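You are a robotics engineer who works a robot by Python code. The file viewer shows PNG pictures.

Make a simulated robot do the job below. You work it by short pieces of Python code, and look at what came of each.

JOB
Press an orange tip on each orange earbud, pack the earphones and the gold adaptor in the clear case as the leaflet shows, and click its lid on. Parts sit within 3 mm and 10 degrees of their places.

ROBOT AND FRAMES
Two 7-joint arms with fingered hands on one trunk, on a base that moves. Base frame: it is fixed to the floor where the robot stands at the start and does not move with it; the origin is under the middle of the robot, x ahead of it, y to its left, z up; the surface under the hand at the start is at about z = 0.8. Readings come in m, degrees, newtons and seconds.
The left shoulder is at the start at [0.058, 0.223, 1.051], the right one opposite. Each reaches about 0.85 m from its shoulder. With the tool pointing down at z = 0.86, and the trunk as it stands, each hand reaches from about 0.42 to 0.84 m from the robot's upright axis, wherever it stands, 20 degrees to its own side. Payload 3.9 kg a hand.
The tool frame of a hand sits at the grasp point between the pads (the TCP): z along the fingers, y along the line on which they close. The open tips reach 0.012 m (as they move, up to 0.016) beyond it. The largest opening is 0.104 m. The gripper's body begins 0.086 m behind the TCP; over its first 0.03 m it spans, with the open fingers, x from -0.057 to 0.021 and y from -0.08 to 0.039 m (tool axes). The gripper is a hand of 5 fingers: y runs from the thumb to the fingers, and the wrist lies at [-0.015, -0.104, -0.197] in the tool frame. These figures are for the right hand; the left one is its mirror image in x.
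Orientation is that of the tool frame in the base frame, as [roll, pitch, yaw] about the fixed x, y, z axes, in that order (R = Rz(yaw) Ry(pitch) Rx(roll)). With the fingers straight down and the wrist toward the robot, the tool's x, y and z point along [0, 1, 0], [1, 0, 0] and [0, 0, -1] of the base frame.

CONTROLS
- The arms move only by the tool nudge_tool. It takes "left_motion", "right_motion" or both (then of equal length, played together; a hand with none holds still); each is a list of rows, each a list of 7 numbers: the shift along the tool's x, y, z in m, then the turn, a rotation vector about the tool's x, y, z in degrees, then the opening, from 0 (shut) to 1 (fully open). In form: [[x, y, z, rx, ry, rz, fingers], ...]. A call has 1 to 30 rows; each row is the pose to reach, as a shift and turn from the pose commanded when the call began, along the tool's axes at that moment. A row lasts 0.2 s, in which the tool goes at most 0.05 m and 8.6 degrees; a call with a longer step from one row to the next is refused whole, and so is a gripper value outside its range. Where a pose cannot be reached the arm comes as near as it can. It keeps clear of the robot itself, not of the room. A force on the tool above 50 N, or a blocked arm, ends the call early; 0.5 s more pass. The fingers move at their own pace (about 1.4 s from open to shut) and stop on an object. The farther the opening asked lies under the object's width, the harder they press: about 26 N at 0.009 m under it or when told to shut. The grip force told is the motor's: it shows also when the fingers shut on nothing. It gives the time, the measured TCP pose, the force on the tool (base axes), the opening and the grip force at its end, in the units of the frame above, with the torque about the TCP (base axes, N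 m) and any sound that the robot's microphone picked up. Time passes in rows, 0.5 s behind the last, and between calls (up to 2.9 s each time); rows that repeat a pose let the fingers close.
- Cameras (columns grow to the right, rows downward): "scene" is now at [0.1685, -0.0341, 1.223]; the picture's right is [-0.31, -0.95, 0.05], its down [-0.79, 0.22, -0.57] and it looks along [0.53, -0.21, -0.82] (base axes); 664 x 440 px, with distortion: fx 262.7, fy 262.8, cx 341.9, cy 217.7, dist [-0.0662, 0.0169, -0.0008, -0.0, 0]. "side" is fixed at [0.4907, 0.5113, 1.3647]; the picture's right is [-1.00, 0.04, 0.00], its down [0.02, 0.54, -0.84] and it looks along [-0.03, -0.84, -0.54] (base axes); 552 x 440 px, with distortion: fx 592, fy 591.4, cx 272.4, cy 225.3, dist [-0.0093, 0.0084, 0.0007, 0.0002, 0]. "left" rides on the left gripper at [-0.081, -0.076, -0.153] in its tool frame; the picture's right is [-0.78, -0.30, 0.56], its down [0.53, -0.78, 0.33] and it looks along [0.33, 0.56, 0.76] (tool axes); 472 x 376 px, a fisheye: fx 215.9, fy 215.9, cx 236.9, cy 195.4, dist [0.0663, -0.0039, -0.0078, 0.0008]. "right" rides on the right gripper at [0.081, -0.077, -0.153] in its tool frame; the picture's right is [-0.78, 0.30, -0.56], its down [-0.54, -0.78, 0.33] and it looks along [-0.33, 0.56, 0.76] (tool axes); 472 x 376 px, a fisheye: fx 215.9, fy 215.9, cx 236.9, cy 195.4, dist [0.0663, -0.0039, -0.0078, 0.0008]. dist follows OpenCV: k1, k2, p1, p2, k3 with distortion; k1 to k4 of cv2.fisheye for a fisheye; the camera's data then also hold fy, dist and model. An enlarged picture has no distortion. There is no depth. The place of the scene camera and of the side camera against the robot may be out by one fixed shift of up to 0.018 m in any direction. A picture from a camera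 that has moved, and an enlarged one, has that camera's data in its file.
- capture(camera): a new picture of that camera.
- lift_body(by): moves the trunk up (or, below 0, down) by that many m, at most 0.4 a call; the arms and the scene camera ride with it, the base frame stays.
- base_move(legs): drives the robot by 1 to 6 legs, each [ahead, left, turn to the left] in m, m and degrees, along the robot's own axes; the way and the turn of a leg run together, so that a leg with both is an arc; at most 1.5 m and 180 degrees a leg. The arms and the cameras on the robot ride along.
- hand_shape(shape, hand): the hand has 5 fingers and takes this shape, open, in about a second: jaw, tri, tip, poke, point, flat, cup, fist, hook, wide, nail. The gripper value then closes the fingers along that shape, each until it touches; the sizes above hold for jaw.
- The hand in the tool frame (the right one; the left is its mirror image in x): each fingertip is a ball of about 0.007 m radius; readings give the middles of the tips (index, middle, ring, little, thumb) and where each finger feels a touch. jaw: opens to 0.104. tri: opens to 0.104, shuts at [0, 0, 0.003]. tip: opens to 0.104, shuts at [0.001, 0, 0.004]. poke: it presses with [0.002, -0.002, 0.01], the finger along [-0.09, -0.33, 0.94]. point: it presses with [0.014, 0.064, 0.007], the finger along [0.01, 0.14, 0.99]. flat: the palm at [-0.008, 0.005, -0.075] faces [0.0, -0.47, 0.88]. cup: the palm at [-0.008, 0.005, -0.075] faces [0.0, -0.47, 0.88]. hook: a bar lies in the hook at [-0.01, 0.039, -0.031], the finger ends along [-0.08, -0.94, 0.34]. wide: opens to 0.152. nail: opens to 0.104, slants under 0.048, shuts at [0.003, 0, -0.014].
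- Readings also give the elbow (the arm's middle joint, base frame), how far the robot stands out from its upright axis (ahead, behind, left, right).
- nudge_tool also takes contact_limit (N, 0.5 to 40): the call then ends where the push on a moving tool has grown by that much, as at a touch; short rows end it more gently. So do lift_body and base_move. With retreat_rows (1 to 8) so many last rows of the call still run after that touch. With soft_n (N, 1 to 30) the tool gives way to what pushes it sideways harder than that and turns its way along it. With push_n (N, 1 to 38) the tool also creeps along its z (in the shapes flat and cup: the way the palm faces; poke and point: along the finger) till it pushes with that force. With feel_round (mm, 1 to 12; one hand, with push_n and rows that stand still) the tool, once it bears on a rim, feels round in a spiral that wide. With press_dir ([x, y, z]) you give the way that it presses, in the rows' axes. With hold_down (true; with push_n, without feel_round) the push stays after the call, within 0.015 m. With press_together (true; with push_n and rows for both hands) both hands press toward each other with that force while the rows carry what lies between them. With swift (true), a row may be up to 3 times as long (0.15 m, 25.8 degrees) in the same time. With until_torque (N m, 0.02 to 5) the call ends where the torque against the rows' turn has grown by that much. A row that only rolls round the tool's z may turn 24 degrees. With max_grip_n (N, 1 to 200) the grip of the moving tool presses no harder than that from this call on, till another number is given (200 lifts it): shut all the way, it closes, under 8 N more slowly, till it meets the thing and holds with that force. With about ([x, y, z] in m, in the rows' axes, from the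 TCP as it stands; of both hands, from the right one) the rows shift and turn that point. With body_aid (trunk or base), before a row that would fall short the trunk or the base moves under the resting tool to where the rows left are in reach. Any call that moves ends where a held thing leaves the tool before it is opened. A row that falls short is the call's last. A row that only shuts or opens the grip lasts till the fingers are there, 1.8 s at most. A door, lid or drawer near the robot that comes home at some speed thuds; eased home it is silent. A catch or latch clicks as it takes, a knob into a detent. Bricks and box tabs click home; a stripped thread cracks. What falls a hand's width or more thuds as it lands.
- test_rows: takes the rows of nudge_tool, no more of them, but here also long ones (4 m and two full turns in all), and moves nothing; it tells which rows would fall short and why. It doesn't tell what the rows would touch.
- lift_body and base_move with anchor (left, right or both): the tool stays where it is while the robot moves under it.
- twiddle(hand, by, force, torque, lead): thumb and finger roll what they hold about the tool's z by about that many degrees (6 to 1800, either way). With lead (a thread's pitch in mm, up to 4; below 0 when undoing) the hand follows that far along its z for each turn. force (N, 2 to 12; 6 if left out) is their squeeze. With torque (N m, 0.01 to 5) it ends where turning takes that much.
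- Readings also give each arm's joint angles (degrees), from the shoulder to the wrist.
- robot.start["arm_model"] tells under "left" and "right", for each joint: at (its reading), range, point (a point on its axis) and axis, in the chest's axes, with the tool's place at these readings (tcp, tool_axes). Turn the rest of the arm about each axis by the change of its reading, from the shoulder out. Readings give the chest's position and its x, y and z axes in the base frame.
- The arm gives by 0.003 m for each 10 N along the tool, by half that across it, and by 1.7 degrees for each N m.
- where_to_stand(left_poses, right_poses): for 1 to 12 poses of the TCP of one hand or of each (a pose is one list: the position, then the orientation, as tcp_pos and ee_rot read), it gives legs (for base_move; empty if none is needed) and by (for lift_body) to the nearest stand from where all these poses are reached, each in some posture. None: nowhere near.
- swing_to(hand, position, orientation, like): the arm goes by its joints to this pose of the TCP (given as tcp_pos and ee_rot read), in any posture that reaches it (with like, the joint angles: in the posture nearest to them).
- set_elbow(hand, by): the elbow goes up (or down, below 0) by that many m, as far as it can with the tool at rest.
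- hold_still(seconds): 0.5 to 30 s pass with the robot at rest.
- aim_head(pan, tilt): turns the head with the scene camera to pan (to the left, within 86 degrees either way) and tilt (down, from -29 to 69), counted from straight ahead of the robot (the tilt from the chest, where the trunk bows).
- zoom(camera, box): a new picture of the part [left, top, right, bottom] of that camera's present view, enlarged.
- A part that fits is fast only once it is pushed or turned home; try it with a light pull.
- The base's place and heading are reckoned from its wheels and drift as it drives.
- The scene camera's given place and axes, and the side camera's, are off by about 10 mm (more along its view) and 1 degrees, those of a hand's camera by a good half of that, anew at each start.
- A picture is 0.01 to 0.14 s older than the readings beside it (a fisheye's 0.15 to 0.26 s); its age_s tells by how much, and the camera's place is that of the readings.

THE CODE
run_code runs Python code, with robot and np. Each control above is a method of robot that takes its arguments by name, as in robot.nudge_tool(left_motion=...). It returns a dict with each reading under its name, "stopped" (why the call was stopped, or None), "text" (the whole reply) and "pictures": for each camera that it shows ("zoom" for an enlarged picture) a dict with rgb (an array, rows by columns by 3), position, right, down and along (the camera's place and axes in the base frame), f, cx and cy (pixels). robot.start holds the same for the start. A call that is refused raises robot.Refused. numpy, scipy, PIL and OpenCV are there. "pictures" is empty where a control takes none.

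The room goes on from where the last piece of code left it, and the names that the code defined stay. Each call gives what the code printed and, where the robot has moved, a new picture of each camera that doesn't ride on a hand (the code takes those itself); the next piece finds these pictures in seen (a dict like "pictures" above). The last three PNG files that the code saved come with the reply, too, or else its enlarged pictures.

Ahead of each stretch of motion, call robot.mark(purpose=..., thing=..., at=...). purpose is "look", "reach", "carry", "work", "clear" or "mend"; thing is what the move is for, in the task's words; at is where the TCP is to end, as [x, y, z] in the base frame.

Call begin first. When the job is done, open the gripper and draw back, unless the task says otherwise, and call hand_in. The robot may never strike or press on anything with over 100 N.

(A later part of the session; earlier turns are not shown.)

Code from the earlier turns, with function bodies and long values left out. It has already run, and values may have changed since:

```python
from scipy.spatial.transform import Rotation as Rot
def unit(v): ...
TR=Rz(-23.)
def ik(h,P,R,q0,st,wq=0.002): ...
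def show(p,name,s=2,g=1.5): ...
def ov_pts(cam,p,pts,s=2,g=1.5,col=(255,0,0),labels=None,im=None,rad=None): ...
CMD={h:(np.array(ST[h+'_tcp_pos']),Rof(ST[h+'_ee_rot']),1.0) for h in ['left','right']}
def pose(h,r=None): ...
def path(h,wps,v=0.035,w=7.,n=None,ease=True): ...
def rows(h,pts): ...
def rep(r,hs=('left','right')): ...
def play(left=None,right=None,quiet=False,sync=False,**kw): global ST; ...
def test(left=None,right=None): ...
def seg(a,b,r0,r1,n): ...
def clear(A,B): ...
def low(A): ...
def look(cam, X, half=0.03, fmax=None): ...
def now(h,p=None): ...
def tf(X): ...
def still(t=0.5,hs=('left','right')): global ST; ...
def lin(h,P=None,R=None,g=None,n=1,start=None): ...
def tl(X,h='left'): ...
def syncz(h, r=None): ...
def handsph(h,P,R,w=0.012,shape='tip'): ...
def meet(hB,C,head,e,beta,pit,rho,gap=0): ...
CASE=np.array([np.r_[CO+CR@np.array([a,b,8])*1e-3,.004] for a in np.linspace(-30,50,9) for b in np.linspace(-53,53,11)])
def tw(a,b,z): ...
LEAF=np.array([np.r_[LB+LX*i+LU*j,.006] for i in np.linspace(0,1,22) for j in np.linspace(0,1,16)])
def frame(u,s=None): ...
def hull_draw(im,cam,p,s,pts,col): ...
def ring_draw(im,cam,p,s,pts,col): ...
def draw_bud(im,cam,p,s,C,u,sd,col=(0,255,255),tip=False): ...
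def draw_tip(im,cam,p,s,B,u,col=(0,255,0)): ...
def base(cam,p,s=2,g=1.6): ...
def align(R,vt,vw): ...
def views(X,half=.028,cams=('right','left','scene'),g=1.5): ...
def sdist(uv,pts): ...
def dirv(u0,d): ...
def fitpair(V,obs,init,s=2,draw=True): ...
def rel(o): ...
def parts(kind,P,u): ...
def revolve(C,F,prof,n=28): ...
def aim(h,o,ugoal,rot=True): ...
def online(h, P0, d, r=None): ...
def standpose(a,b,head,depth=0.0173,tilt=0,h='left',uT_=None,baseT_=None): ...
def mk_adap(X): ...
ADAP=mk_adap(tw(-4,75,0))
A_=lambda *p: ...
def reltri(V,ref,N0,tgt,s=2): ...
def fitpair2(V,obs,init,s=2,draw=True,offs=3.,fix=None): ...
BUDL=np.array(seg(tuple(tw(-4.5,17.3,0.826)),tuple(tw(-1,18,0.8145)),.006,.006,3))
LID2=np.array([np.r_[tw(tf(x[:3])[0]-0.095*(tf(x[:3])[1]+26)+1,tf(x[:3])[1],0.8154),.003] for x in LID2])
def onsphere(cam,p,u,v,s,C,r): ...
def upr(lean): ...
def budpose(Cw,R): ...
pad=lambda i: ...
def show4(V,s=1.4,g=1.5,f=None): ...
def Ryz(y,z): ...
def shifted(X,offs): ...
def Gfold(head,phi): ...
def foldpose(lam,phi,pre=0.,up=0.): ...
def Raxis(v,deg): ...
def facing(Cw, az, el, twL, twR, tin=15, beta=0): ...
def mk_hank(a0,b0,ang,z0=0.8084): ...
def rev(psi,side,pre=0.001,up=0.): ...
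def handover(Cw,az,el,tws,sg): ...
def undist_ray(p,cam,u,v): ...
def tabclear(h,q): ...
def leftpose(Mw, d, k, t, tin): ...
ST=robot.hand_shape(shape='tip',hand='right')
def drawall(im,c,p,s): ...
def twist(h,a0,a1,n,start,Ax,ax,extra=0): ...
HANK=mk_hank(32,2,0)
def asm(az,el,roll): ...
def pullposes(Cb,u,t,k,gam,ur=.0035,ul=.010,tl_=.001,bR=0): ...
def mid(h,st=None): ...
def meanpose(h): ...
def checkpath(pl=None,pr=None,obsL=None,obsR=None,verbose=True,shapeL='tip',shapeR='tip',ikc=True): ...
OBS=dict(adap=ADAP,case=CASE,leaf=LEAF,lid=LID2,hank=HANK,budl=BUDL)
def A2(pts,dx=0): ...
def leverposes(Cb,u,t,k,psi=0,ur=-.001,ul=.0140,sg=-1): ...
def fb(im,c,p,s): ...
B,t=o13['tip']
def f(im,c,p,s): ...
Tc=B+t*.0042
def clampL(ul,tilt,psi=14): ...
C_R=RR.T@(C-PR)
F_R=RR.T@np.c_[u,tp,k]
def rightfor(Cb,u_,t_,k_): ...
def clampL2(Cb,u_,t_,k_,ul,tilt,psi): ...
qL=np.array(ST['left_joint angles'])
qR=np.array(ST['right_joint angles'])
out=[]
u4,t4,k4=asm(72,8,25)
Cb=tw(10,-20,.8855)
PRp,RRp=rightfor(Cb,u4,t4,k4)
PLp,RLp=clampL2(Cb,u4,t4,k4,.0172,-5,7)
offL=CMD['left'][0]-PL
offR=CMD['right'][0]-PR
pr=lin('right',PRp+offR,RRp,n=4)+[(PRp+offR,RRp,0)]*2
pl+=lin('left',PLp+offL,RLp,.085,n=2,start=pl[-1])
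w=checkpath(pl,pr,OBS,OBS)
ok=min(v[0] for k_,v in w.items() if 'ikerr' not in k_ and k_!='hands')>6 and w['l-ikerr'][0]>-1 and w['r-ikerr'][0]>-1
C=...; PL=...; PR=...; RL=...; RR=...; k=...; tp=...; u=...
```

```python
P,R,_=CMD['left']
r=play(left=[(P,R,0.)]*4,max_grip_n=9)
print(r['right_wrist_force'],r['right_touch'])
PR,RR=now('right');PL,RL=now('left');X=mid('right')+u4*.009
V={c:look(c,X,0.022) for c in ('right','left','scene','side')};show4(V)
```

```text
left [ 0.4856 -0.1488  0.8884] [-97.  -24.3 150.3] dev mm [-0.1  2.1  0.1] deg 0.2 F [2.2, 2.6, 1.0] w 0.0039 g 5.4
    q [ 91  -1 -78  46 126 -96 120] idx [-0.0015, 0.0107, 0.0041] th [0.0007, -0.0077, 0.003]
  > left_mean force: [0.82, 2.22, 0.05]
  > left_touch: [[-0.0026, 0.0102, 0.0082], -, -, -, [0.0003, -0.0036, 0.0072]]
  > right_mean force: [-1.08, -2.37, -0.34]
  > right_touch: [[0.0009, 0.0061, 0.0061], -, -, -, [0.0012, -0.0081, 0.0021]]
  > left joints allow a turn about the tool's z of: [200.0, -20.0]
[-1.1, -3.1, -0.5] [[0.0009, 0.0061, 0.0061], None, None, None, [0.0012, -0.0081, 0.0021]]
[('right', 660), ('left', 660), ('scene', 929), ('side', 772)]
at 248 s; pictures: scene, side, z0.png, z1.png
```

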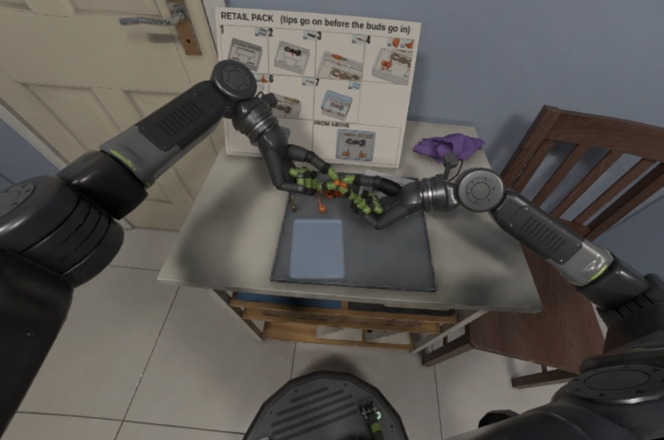

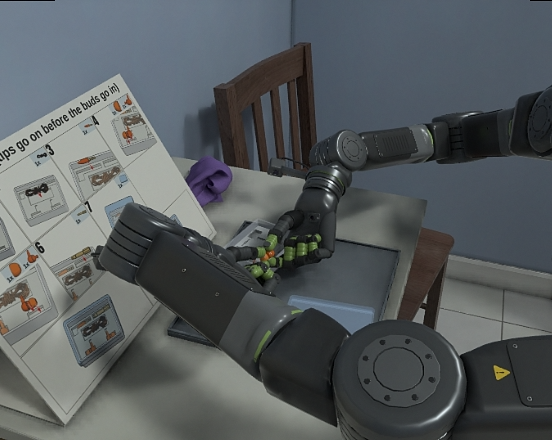

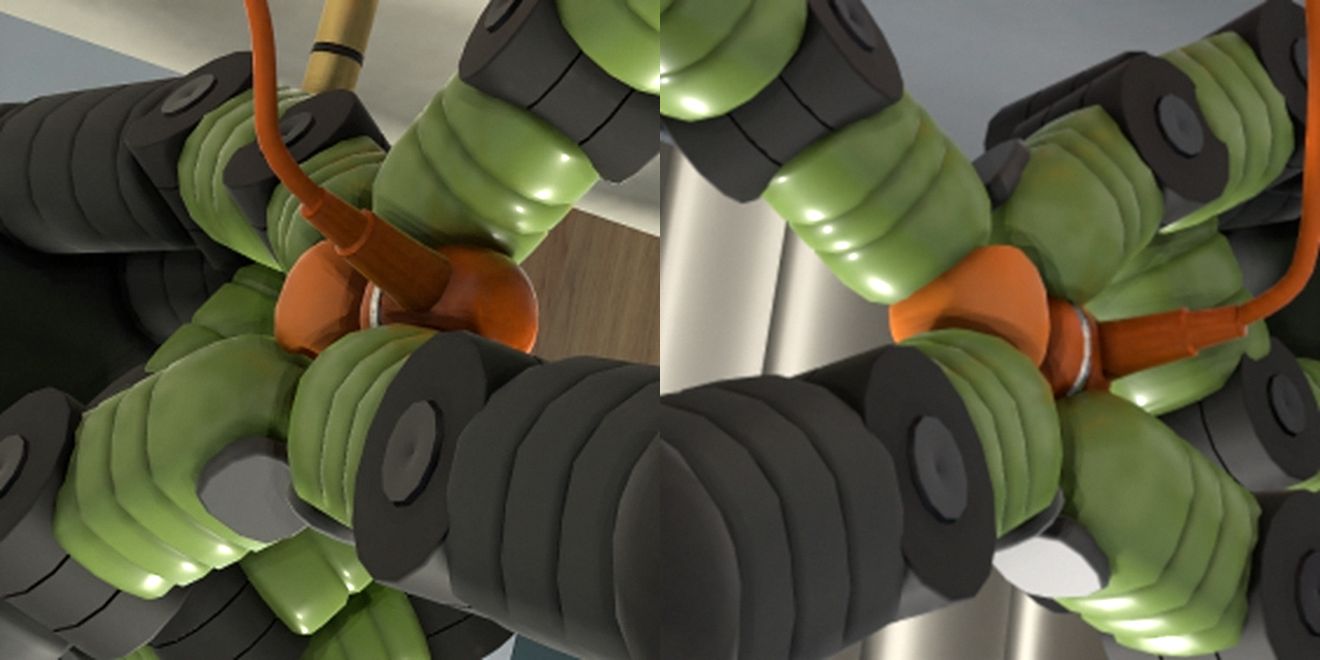

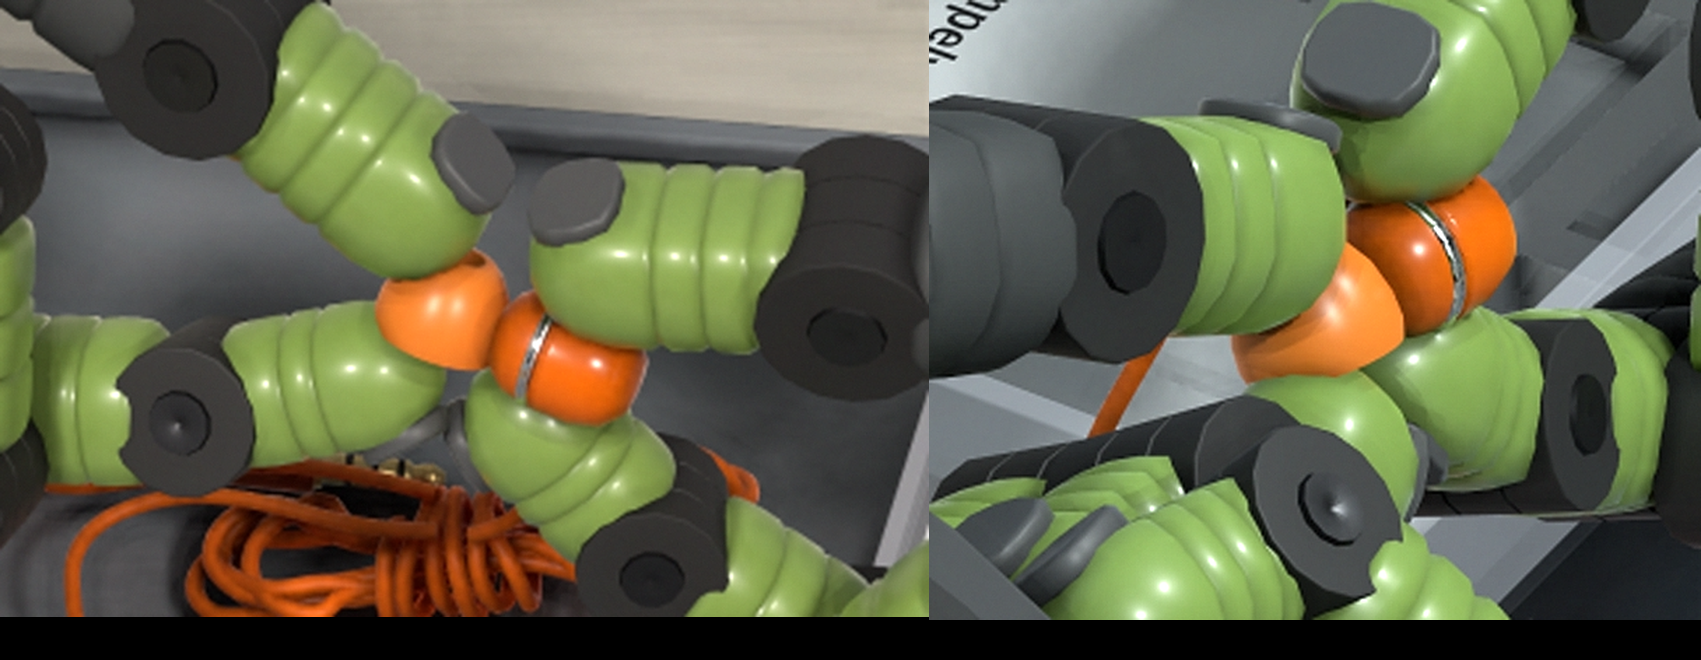

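```python
def diagL(Cb,u_,t_,k_,ul,phi,tilt,psi):
    P,R=clampL2(Cb,u_,t_,k_,ul,tilt,psi);M=P+R@np.array([-.0008,-.0005,.0037])
    D=Raxis(u_,-phi);R=D@R;M=Cb+u_*ul+t_*.0006+k_*.0006
    return M-R@np.array([-.0008,-.0005,.0037]),R
for dr in (25,35,45):
    u5,t5,k5=asm(72,8,25+dr)
    PRp,RRp=rightfor(Cb,u5,t5,k5);PLp,RLp=diagL(Cb,u5,t5,k5,.0118,58,-5,7)
    print(dr,'yL in (u,t,k)',np.array([u5,t5,k5])@RLp[:,1])
    checkpath(lin('left',PLp+u5*.005,RLp,.12,n=4)+[(PLp,RLp,.12)],lin('right',PRp,RRp,n=5),OBS,OBS)
```

```text
25 yL in (u,t,k) [-0.0872 -0.5279  0.8448]
5 rows {'l-adap': (-7.7, 4), 'l-case': (54.6, 4), 'l-leaf': (43.9, 0), 'l-lid': (34.9, 4), 'l-hank': (28.1, 4), 'l-budl': (21.3, 4), 'l-low': (37.0, 4), 'l-ikerr': (-0.0, 4), 'l-margin': (24.1, 0), 'l-tab': (106.0, 4), 'r-adap': (83.4, 3), 'r-case': (11.1, 4), 'r-leaf': (65.9, 4), 'r-lid': (28.1, 4), 'r-hank': (34.3, 0), 'r-budl': (45.8, 0), 'r-low': (11.3, 2), 'r-ikerr': (-0.0, 4), 'r-margin': (23.9, 0), 'r-tab': (61.0, 4), 'hands': (-1.1, 4)} {'left': [82, 8, -68, 65, 112, -78, 102], 'right': [27, 65, -27, 113, 133, -46, 144]}
35 yL in (u,t,k) [-0.0872 -0.5279  0.8448]
5 rows {'l-adap': (0.4, 4), 'l-case': (55.7, 4), 'l-leaf': (40.3, 0), 'l-lid': (40.2, 4), 'l-hank': (27.9, 4), 'l-budl': (25.8, 4), 'l-low': (39.3, 4), 'l-ikerr': (-0.0, 4), 'l-margin': (23.1, 0), 'l-tab': (120.0, 4), 'r-adap': (83.3, 2), 'r-case': (-1.0, 4), 'r-leaf': (57.9, 4), 'r-lid': (27.6, 3), 'r-hank': (34.8, 0), 'r-budl': (45.7, 0), 'r-low': (-2.4, 4), 'r-ikerr': (-0.0, 4), 'r-margin': (23.9, 4), 'r-tab': (44.0, 4), 'hands': (-1.1, 4)} {'left': [85, 5, -72, 60, 117, -82, 108], 'right': [25, 61, -24, 110, 137, -52, 148]}
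45 yL in (u,t,k) [-0.0872 -0.5279  0.8448]
5 rows {'l-adap': (6.2, 4), 'l-case': (57.1, 4), 'l-leaf': (36.9, 0), 'l-lid': (47.6, 4), 'l-hank': (29.6, 4), 'l-budl': (26.2, 4), 'l-low': (40.2, 4), 'l-ikerr': (-0.0, 4), 'l-margin': (21.6, 0), 'l-tab': (133.0, 4), 'r-adap': (83.2, 2), 'r-case': (-1.4, 3), 'r-leaf': (57.6, 4), 'r-lid': (27.3, 2), 'r-hank': (35.4, 0), 'r-budl': (45.7, 0), 'r-low': (-23.6, 4), 'r-ikerr': (-0.0, 4), 'r-margin': (19.7, 4), 'r-tab': (27.0, 4), 'hands': (-1.1, 4)} {'left': [88, 2, -75, 54, 121, -87, 113], 'right': [24, 58, -22, 107, 141, -56, 152]}
at 248 s; pictures: none, as the robot has not moved
```

```python
out=[]
for cb in ((18,-22,.884),(24,-22,.884),(22,-28,.885)):
 for az in (66,72):
  for el in (2,8):
   for roll in (45,52):
    for tilt in (0,10):
        u5,t5,k5=asm(az,el,roll);Cb5=tw(*cb)
        PRp,RRp=rightfor(Cb5,u5,t5,k5);PLp,RLp=diagL(Cb5,u5,t5,k5,.0118,56,tilt,7)
        w=checkpath(lin('left',PLp+u5*.005,RLp,.12,n=3)+[(PLp,RLp,.12)],lin('right',PRp,RRp,n=3),OBS,OBS,verbose=False,ikc=False)
        m=min((v[0],k_) for k_,v in w.items() if k_!='hands')
        if m[0]>8: print(cb,az,el,roll,tilt,m,w['hands'])
```

```text
(18, -22, 0.884) 66 8 45 10 (9.4, 'l-adap') (-1.4, 3)
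(18, -22, 0.884) 66 8 52 10 (9.9, 'r-low') (-1.4, 3)
(18, -22, 0.884) 72 8 52 10 (8.4, 'r-case') (-1.4, 3)
(24, -22, 0.884) 66 2 52 10 (8.8, 'l-adap') (-1.4, 3)
(24, -22, 0.884) 66 8 45 10 (10.1, 'r-low') (-1.4, 3)
(24, -22, 0.884) 66 8 52 10 (9.9, 'r-low') (-1.4, 3)
(22, -28, 0.885) 66 2 52 10 (10.3, 'l-adap') (-1.4, 3)
(22, -28, 0.885) 66 8 45 10 (10.9, 'r-low') (-1.4, 3)
(22, -28, 0.885) 66 8 52 0 (8.1, 'l-adap') (-0.6, 3)
(22, -28, 0.885) 66 8 52 10 (10.6, 'r-low') (-1.4, 3)
(22, -28, 0.885) 72 8 52 10 (8.3, 'r-case') (-1.4, 3)
at 248 s; pictures: none, as the robot has not moved
```

```python
u5,t5,k5=asm(66,8,50);Cb5=tw(21,-26,.8845)
PRp,RRp=rightfor(Cb5,u5,t5,k5);PLp,RLp=diagL(Cb5,u5,t5,k5,.0125,56,8,7)
P,R,_=CMD['left']
pl=[(P+u*.001,R,.12),(P+u*.004,R,.12)];pl+=lin('left',PLp+offL+u5*.006,RLp,.125,n=6,start=pl[-1]);pl+=lin('left',PLp+offL,RLp,.125,n=2,start=pl[-1])
pr=[CMD['right']]*2+lin('right',PRp+offR,RRp,n=6);pr+=[pr[-1]]*2
w=checkpath(pl,pr,OBS,OBS)
def okw(w,m=6): return min(v[0] for k_,v in w.items() if 'ikerr' not in k_ and k_!='hands')>m and all(v[0]>-1 for k_,v in w.items() if 'ikerr' in k_)
def snap4(X,half=.022):
    global V,PR,RR,PL,RL
    PR,RR=now('right');PL,RL=now('left')
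    V={c:look(c,X,half) for c in ('right','left','scene','side')};show4(V)
if okw(w):
    r=play(left=pl+[pl[-1]]*2,right=pr+[pr[-1]]*2)
    snap4(mid('right')+u5*.007)
    C=PR+RR@C_R;u,tp,k=(RR@F_R).T
    print('left mid (u,t,k)',np.array([u,tp,k])@(mid('left')-C)*1e3)
```

```text
10 rows {'l-adap': (10.7, 6), 'l-case': (49.2, 9), 'l-leaf': (32.3, 1), 'l-lid': (50.8, 9), 'l-hank': (34.2, 4), 'l-budl': (29.2, 0), 'l-low': (44.3, 2), 'l-ikerr': (-0.0, 9), 'l-margin': (19.1, 1), 'l-tab': (149.0, 0), 'r-adap': (83.8, 0), 'r-case': (10.7, 0), 'r-leaf': (80.6, 7), 'r-lid': (30.8, 6), 'r-hank': (33.2, 0), 'r-budl': (45.9, 0), 'r-low': (9.4, 6), 'r-ikerr': (-0.0, 9), 'r-margin': (22.1, 0), 'r-tab': (68.0, 8), 'hands': (-0.7, 9)} {'left': [92, 2, -78, 59, 113, -80, 100], 'right': [25, 68, -28, 116, 134, -38, 145]}
left [ 0.4905 -0.1642  0.8852] [-104.9    7.8  138.7] dev mm [-1.7  1.3 -0.3] deg 0.4 F [0.2, 0.2, -0.3] w 0.0128 g 0.0
    q [ 92   3 -78  61 113 -80 100] idx [-0.0012, 0.0149, 0.0046] th [0.0001, -0.0148, 0.0034]
right [ 0.4789 -0.1775  0.8819] [-70.8  35.1 -30.8] dev mm [1.4 0.3 0.3] deg 0.3 F [0.0, 0.4, 0.7] w 0.0057 g 8.9
    q [ 18  59 -13 116 120 -47 155] idx [0.0008, 0.0086, 0.0047] th [-0.0002, -0.0119, 0.0034]
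  > left_mean force: [0.29, 0.69, 0.46]
  > left_touch: [-, -, -, -, [-0.0045, -0.0155, 0.0071]]
  > right_mean force: [-0.75, -0.58, -0.28]
  > right_touch: [[0.0009, 0.0049, 0.004], -, -, -, [-0.0002, -0.0077, 0.0029]]
  > left joints allow a turn about the tool's z of: [150.0, -30.0]
  > right joints allow a turn about the tool's z of: [60.0, -160.0]
[('right', 660), ('left', 660), ('scene', 929), ('side', 772)]
left mid (u,t,k) [11.3592  0.194   1.4832]
at 251 s; pictures: scene, side, z0.png, z1.png
```

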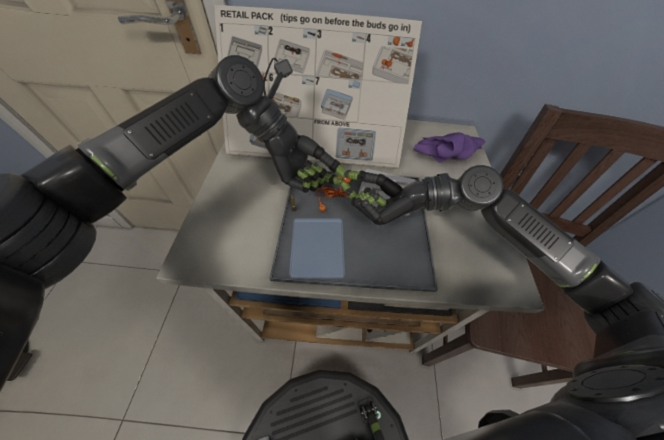

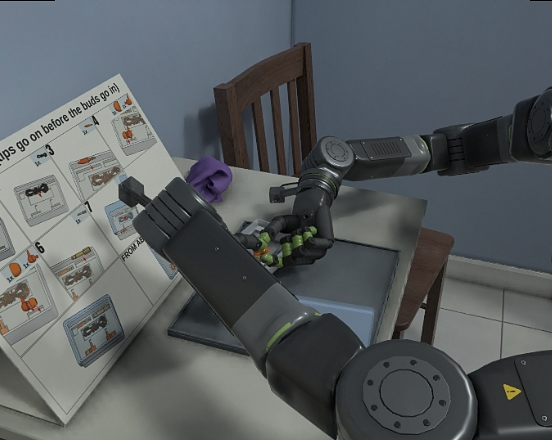

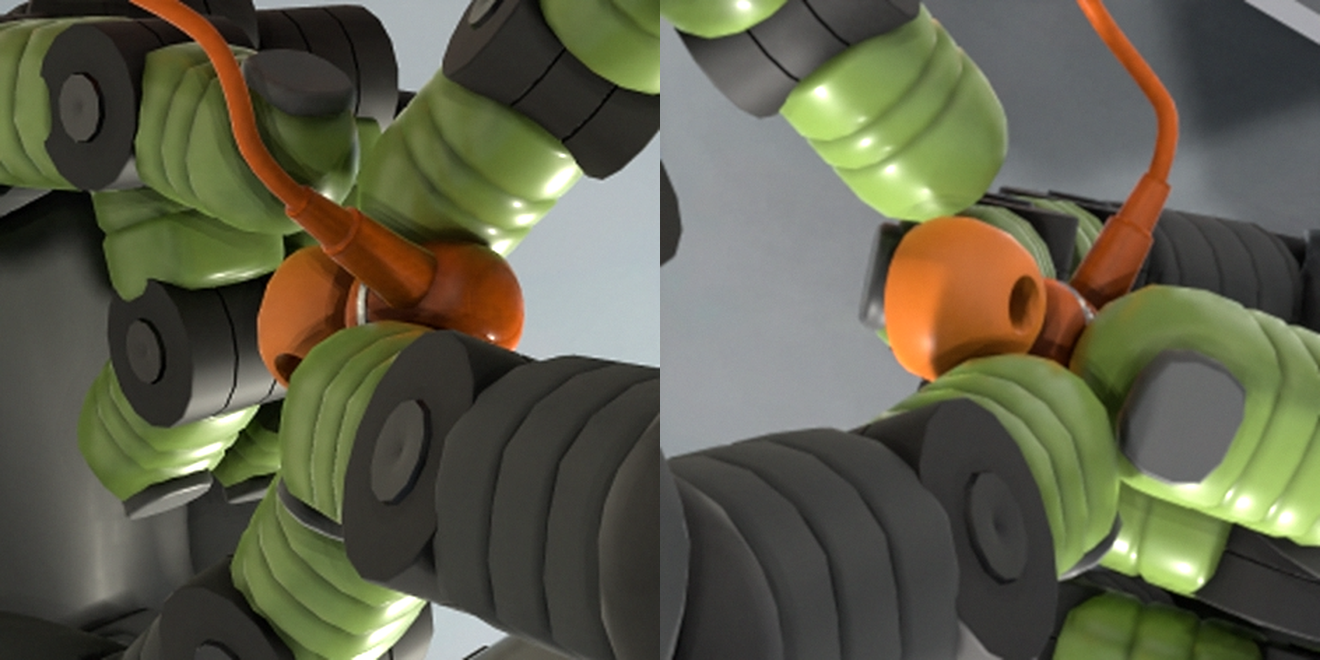

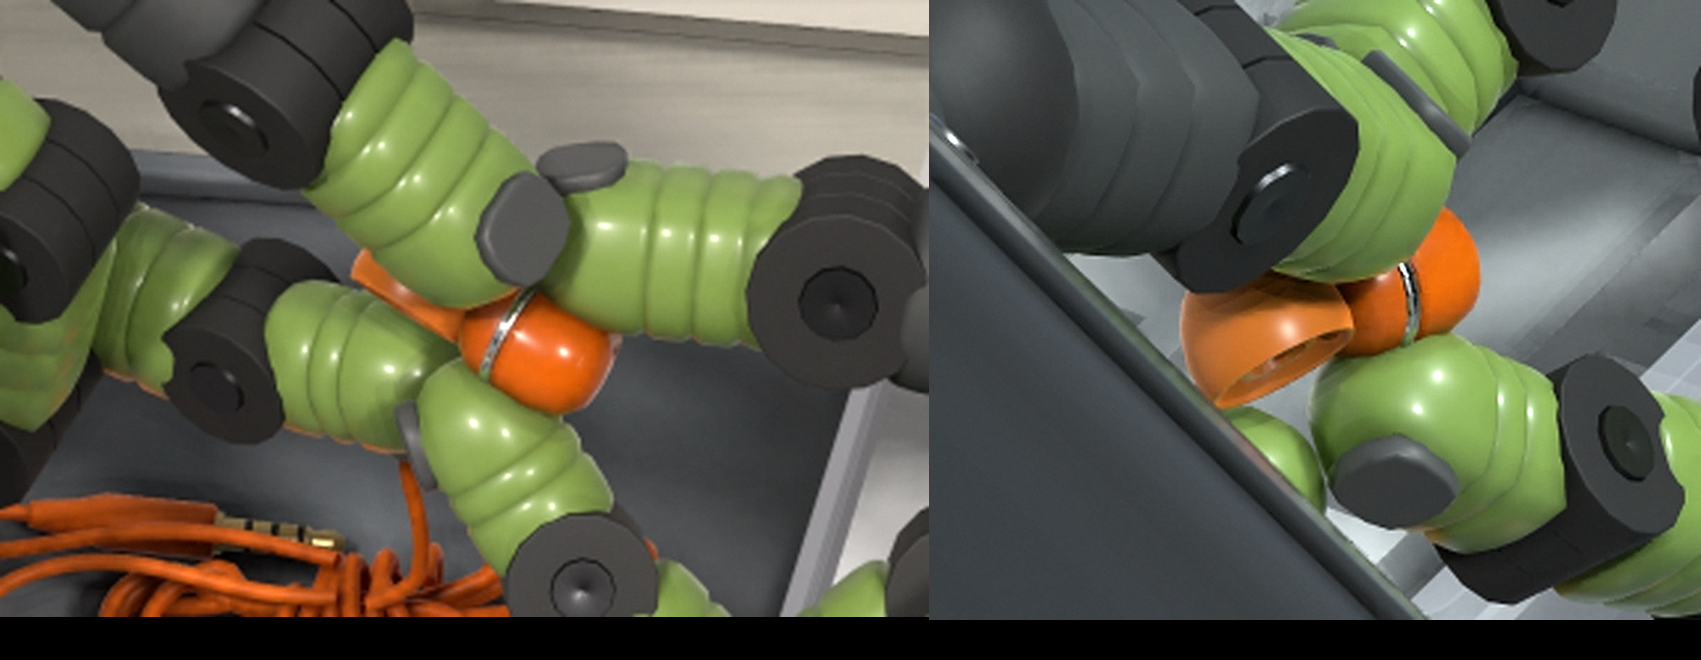

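```python
P,R,_=CMD['left'];P=P+u*.0015-k*.0004
r=play(left=[(P,R,.06)]+[(P,R,0.)]*4,max_grip_n=9)
print(r['right_wrist_force'],r['right_touch'])
snap4(mid('right')+u5*.007)
```

```text
left [ 0.4913 -0.1636  0.8846] [-105.2    7.9  138.5] dev mm [-1.8  0.7 -1.4] deg 0.5 F [-0.5, 0.2, 0.7] w 0.0071 g 3.7
    q [ 92   3 -78  60 113 -80 100] idx [-0.0014, 0.0125, 0.0037] th [0.0003, -0.0112, 0.003]
  > left_mean force: [-0.79, 0.4, 0.3]
  > left_touch: [[-0.0027, 0.0073, 0.0045], -, -, -, [-0.0025, -0.0056, 0.0027]]
  > right_mean force: [0.82, -0.38, 0.2]
  > right_touch: [[0.0012, 0.0044, 0.0055], -, -, -, [-0.0003, -0.005, 0.0031]]
  > left joints allow a turn about the tool's z of: [150.0, -30.0]
[0.4, -1.1, -0.3] [[0.0012, 0.0044, 0.0055], None, None, None, [-0.0003, -0.005, 0.0031]]
[('right', 660), ('left', 660), ('scene', 929), ('side', 772)]
at 252 s; pictures: scene, side, z0.png, z1.png
```

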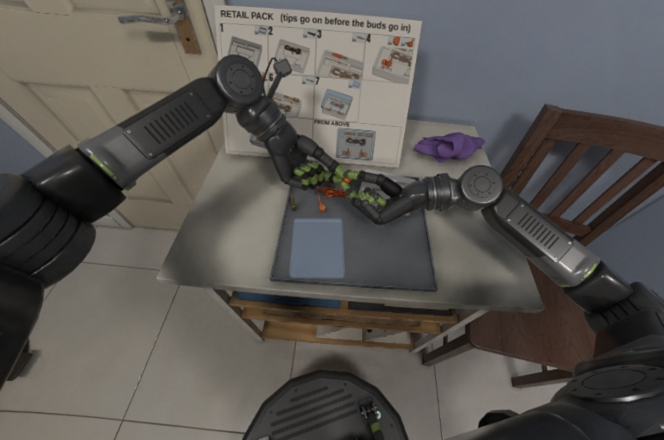

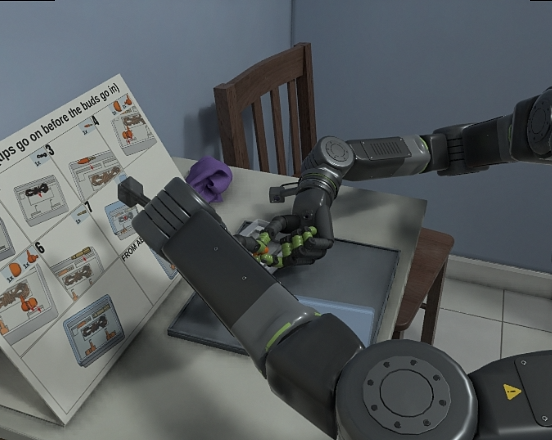

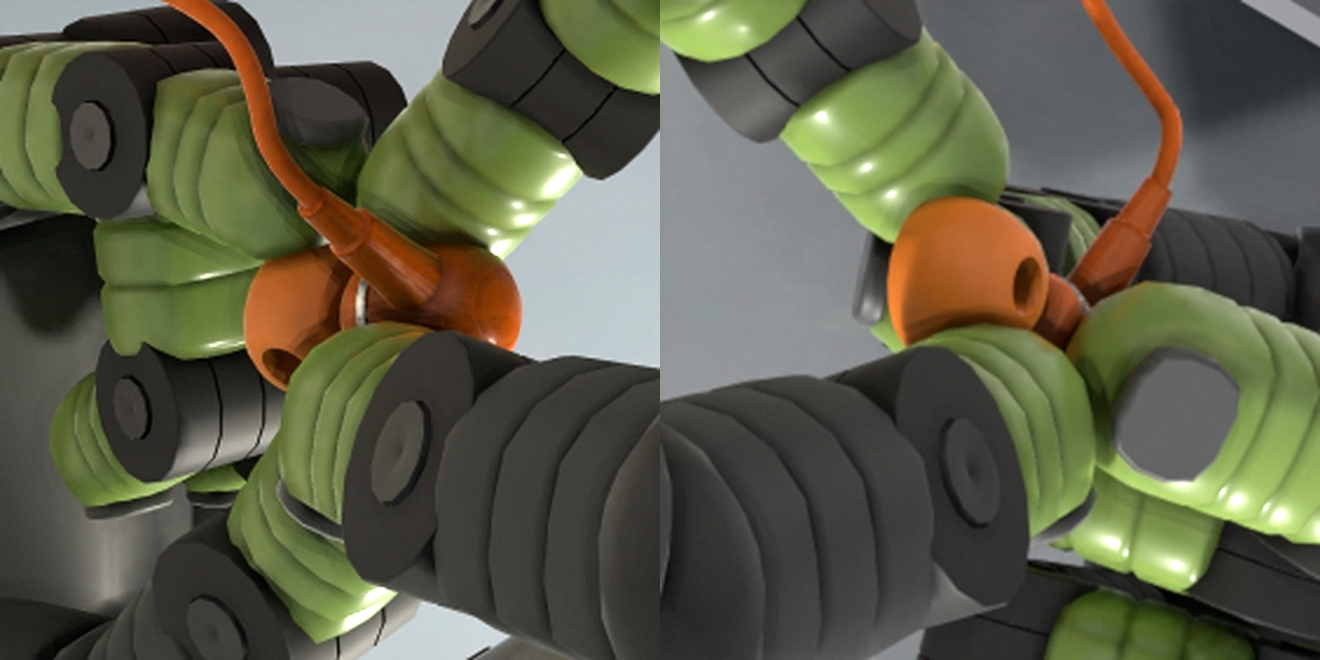

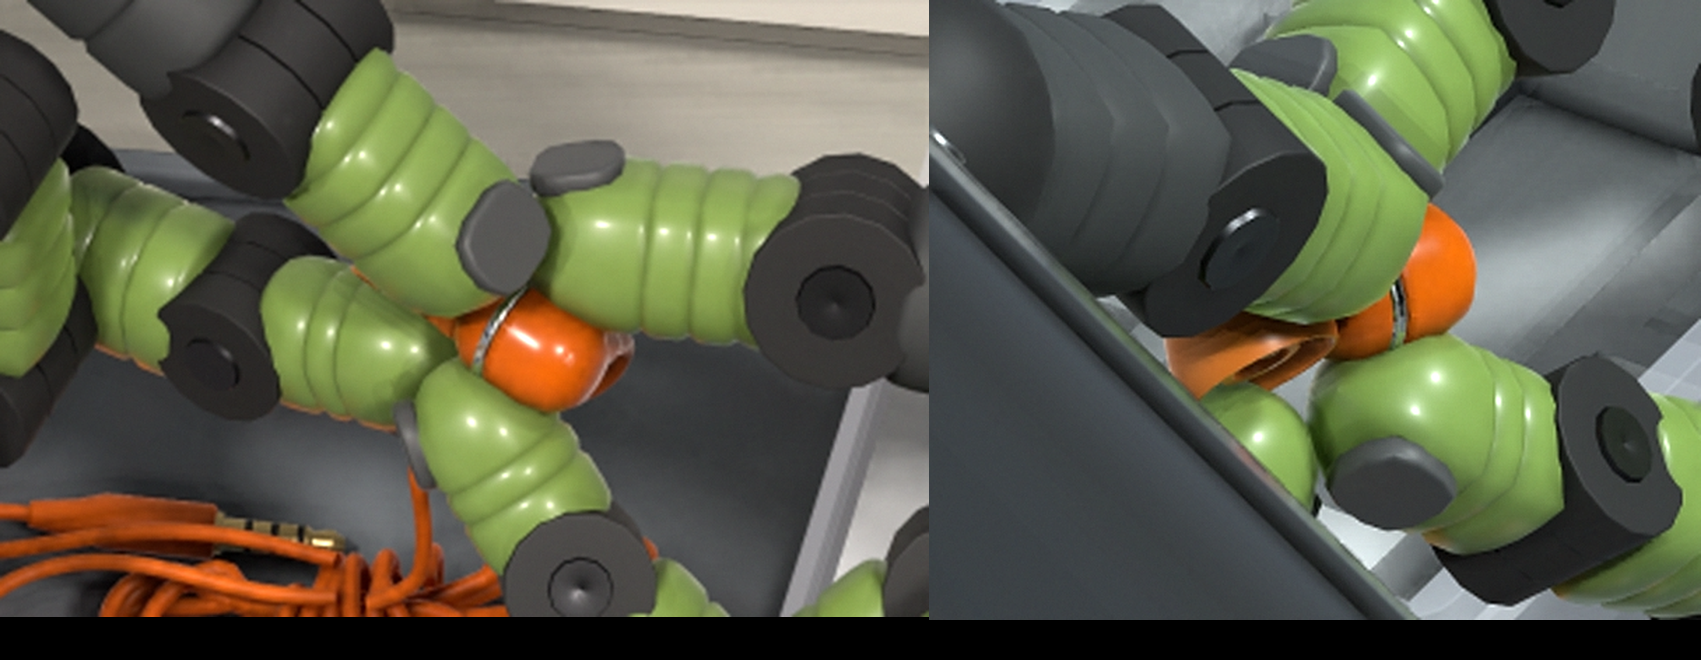

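```python
P,R,_=CMD['right'];mR=mid('right');Mc=P+(mR-PR)
kk=R[:,0];print('x_R.k',kk@k)
D=Raxis(kk,10);print('index moves along u',((D-np.eye(3))@R[:,1])@u)
if ((D-np.eye(3))@R[:,1])@u>0: D=D.T
Pn=Mc-u*.0045+D@(P-Mc);Rn=D@R
pr=[(P,R,0.)]*2+lin('right',Pn,Rn,0.,n=4);pr+=[pr[-1]]
w=checkpath(None,pr,OBS,OBS)
if okw(w):
    r=play(right=pr,max_grip_n=2)
    print(r['left_grasp_force'],r['left_grip_width'],r['left_touch'],r['left_fingertips'][0],r['left_fingertips'][4])
    snap4(mid('right')+u5*.009)
```

```text
x_R.k 0.967847995501748
index moves along u 0.17053354381922595
7 rows {'r-adap': (89.4, 0), 'r-case': (17.0, 0), 'r-leaf': (79.6, 5), 'r-lid': (30.9, 0), 'r-hank': (36.8, 0), 'r-budl': (49.5, 0), 'r-low': (9.7, 0), 'r-ikerr': (-0.0, 6), 'r-margin': (24.2, 5), 'r-tab': (65.0, 0), 'hands': (-0.1, 0)} {'left': [92, 3, -78, 60, 113, -80, 100], 'right': [46, 74, -47, 114, 136, -44, 147]}
right [ 0.4767 -0.1805  0.8818] [-80.5  35.2 -31.1] dev mm [2.3 1.  0.3] deg 0.3 F [1.7, 0.9, 0.1] w 0.0018 g 2.4
    q [ 26  62 -18 114 118 -56 160] idx [0.0014, 0.0096, 0.0051] th [-0.0003, -0.0122, 0.0043]
  > left_touch: [[-0.0047, 0.0069, 0.0034], -, -, -, [-0.003, -0.0063, 0.0029]]
  > right_touch: [[0.0002, 0.0051, 0.0056], -, -, -, [-0.0008, -0.0067, 0.0046]]
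  > right joints allow a turn about the tool's z of: [60.0, -360.0]
5.1 0.0096 [[-0.0047, 0.0069, 0.0034], None, None, None, [-0.003, -0.0063, 0.0029]] [-0.001, 0.0101, 0.0045] [0.0003, -0.0112, 0.003]
[('right', 660), ('left', 660), ('scene', 929), ('side', 772)]
at 254 s; pictures: scene, side, z0.png, z1.png
```

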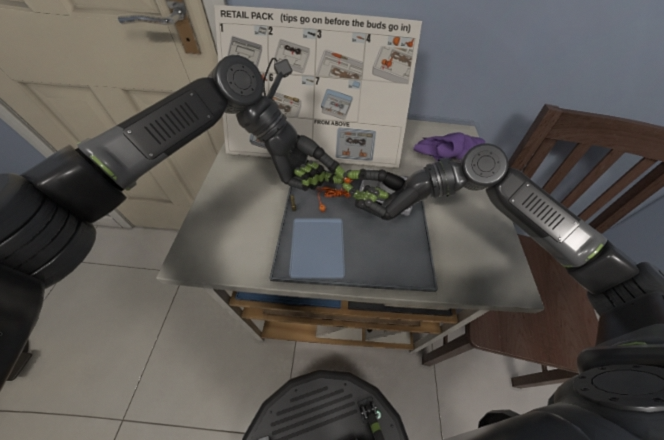

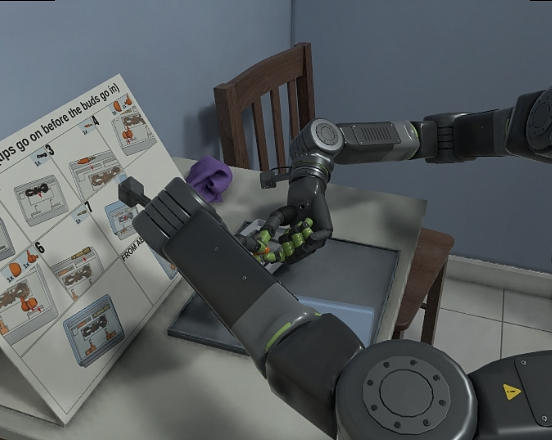

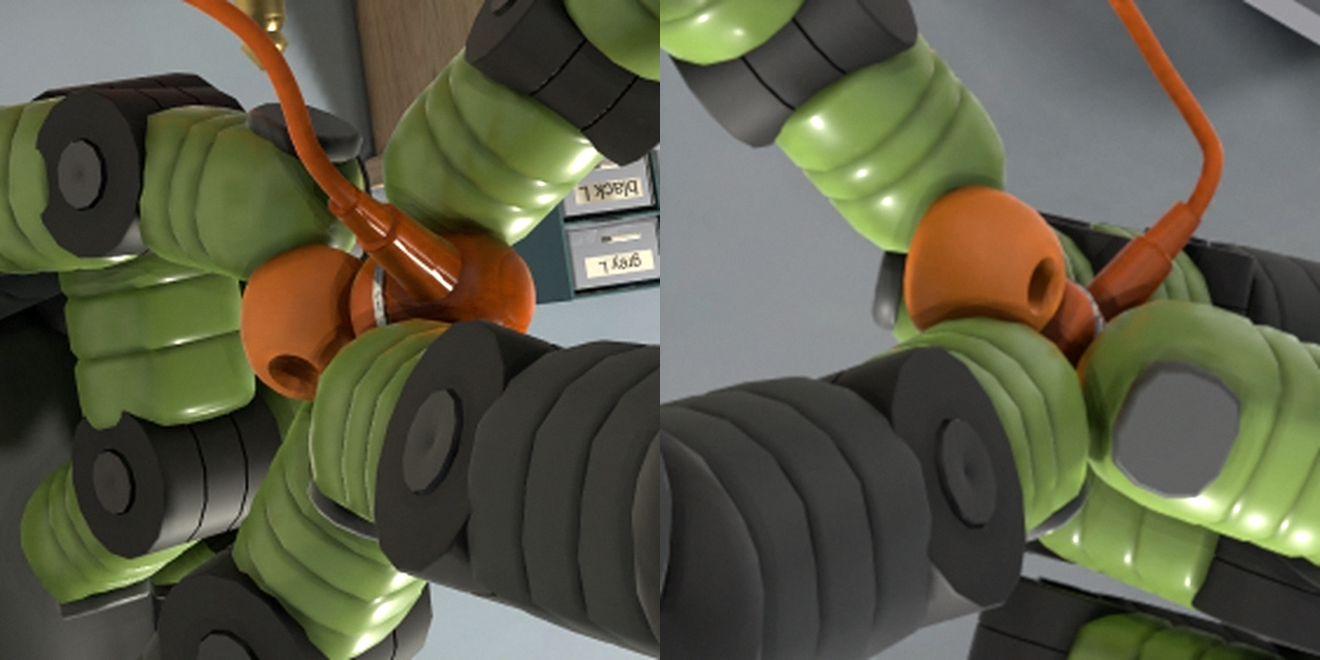

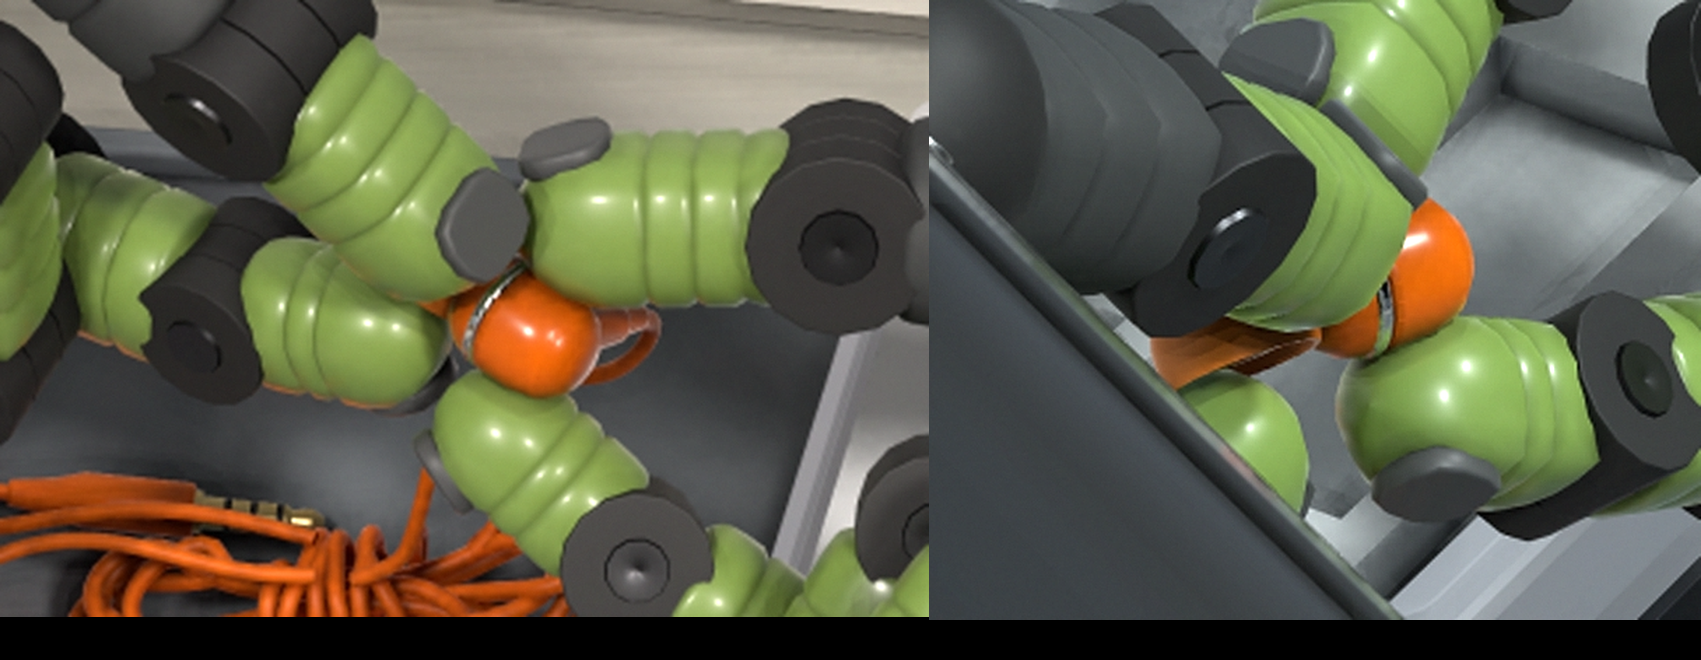

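```python
P,R,_=CMD['right']
ud=unit(mid('left')-mid('right'));print(RR.T@ud)
pr=lin('right',P-ud*.0027,R,0.,n=3);pr+=[pr[-1]]
r=play(right=pr)
print(r['left_grasp_force'],r['left_grip_width'],r['left_touch'],r['left_fingertips'][0],r['left_fingertips'][4])
snap4(mid('right')+u5*.009)
print('mid to mid',np.linalg.norm(mid('left')-mid('right')))
```

```text
[ 0.1229 -0.029   0.992 ]
right [ 0.4748 -0.1828  0.8798] [-80.4  35.2 -30.5] dev mm [ 2.3  0.6 -1.5] deg 0.3 F [1.1, -0.3, 0.1] w 0.0018 g 2.2
    q [ 26  62 -17 114 119 -56 160] idx [0.0014, 0.0096, 0.0051] th [-0.0005, -0.0121, 0.0046]
  > left_touch: [[-0.0057, 0.0055, 0.003], -, -, -, [-0.0026, -0.0028, 0.0046]]
  > right_touch: [[0.0008, 0.0047, 0.0041], -, -, -, [0.001, -0.007, 0.0047]]
  > right joints allow a turn about the tool's z of: [60.0, -360.0]
3.9 0.008 [[-0.0057, 0.0055, 0.003], None, None, None, [-0.0026, -0.0028, 0.0046]] [-0.0011, 0.0088, 0.0039] [-0.0003, -0.0078, 0.0017]
[('right', 660), ('left', 660), ('scene', 929), ('side', 772)]
mid to mid 0.018766293340777347
at 255 s; pictures: scene, side, z0.png, z1.png
```

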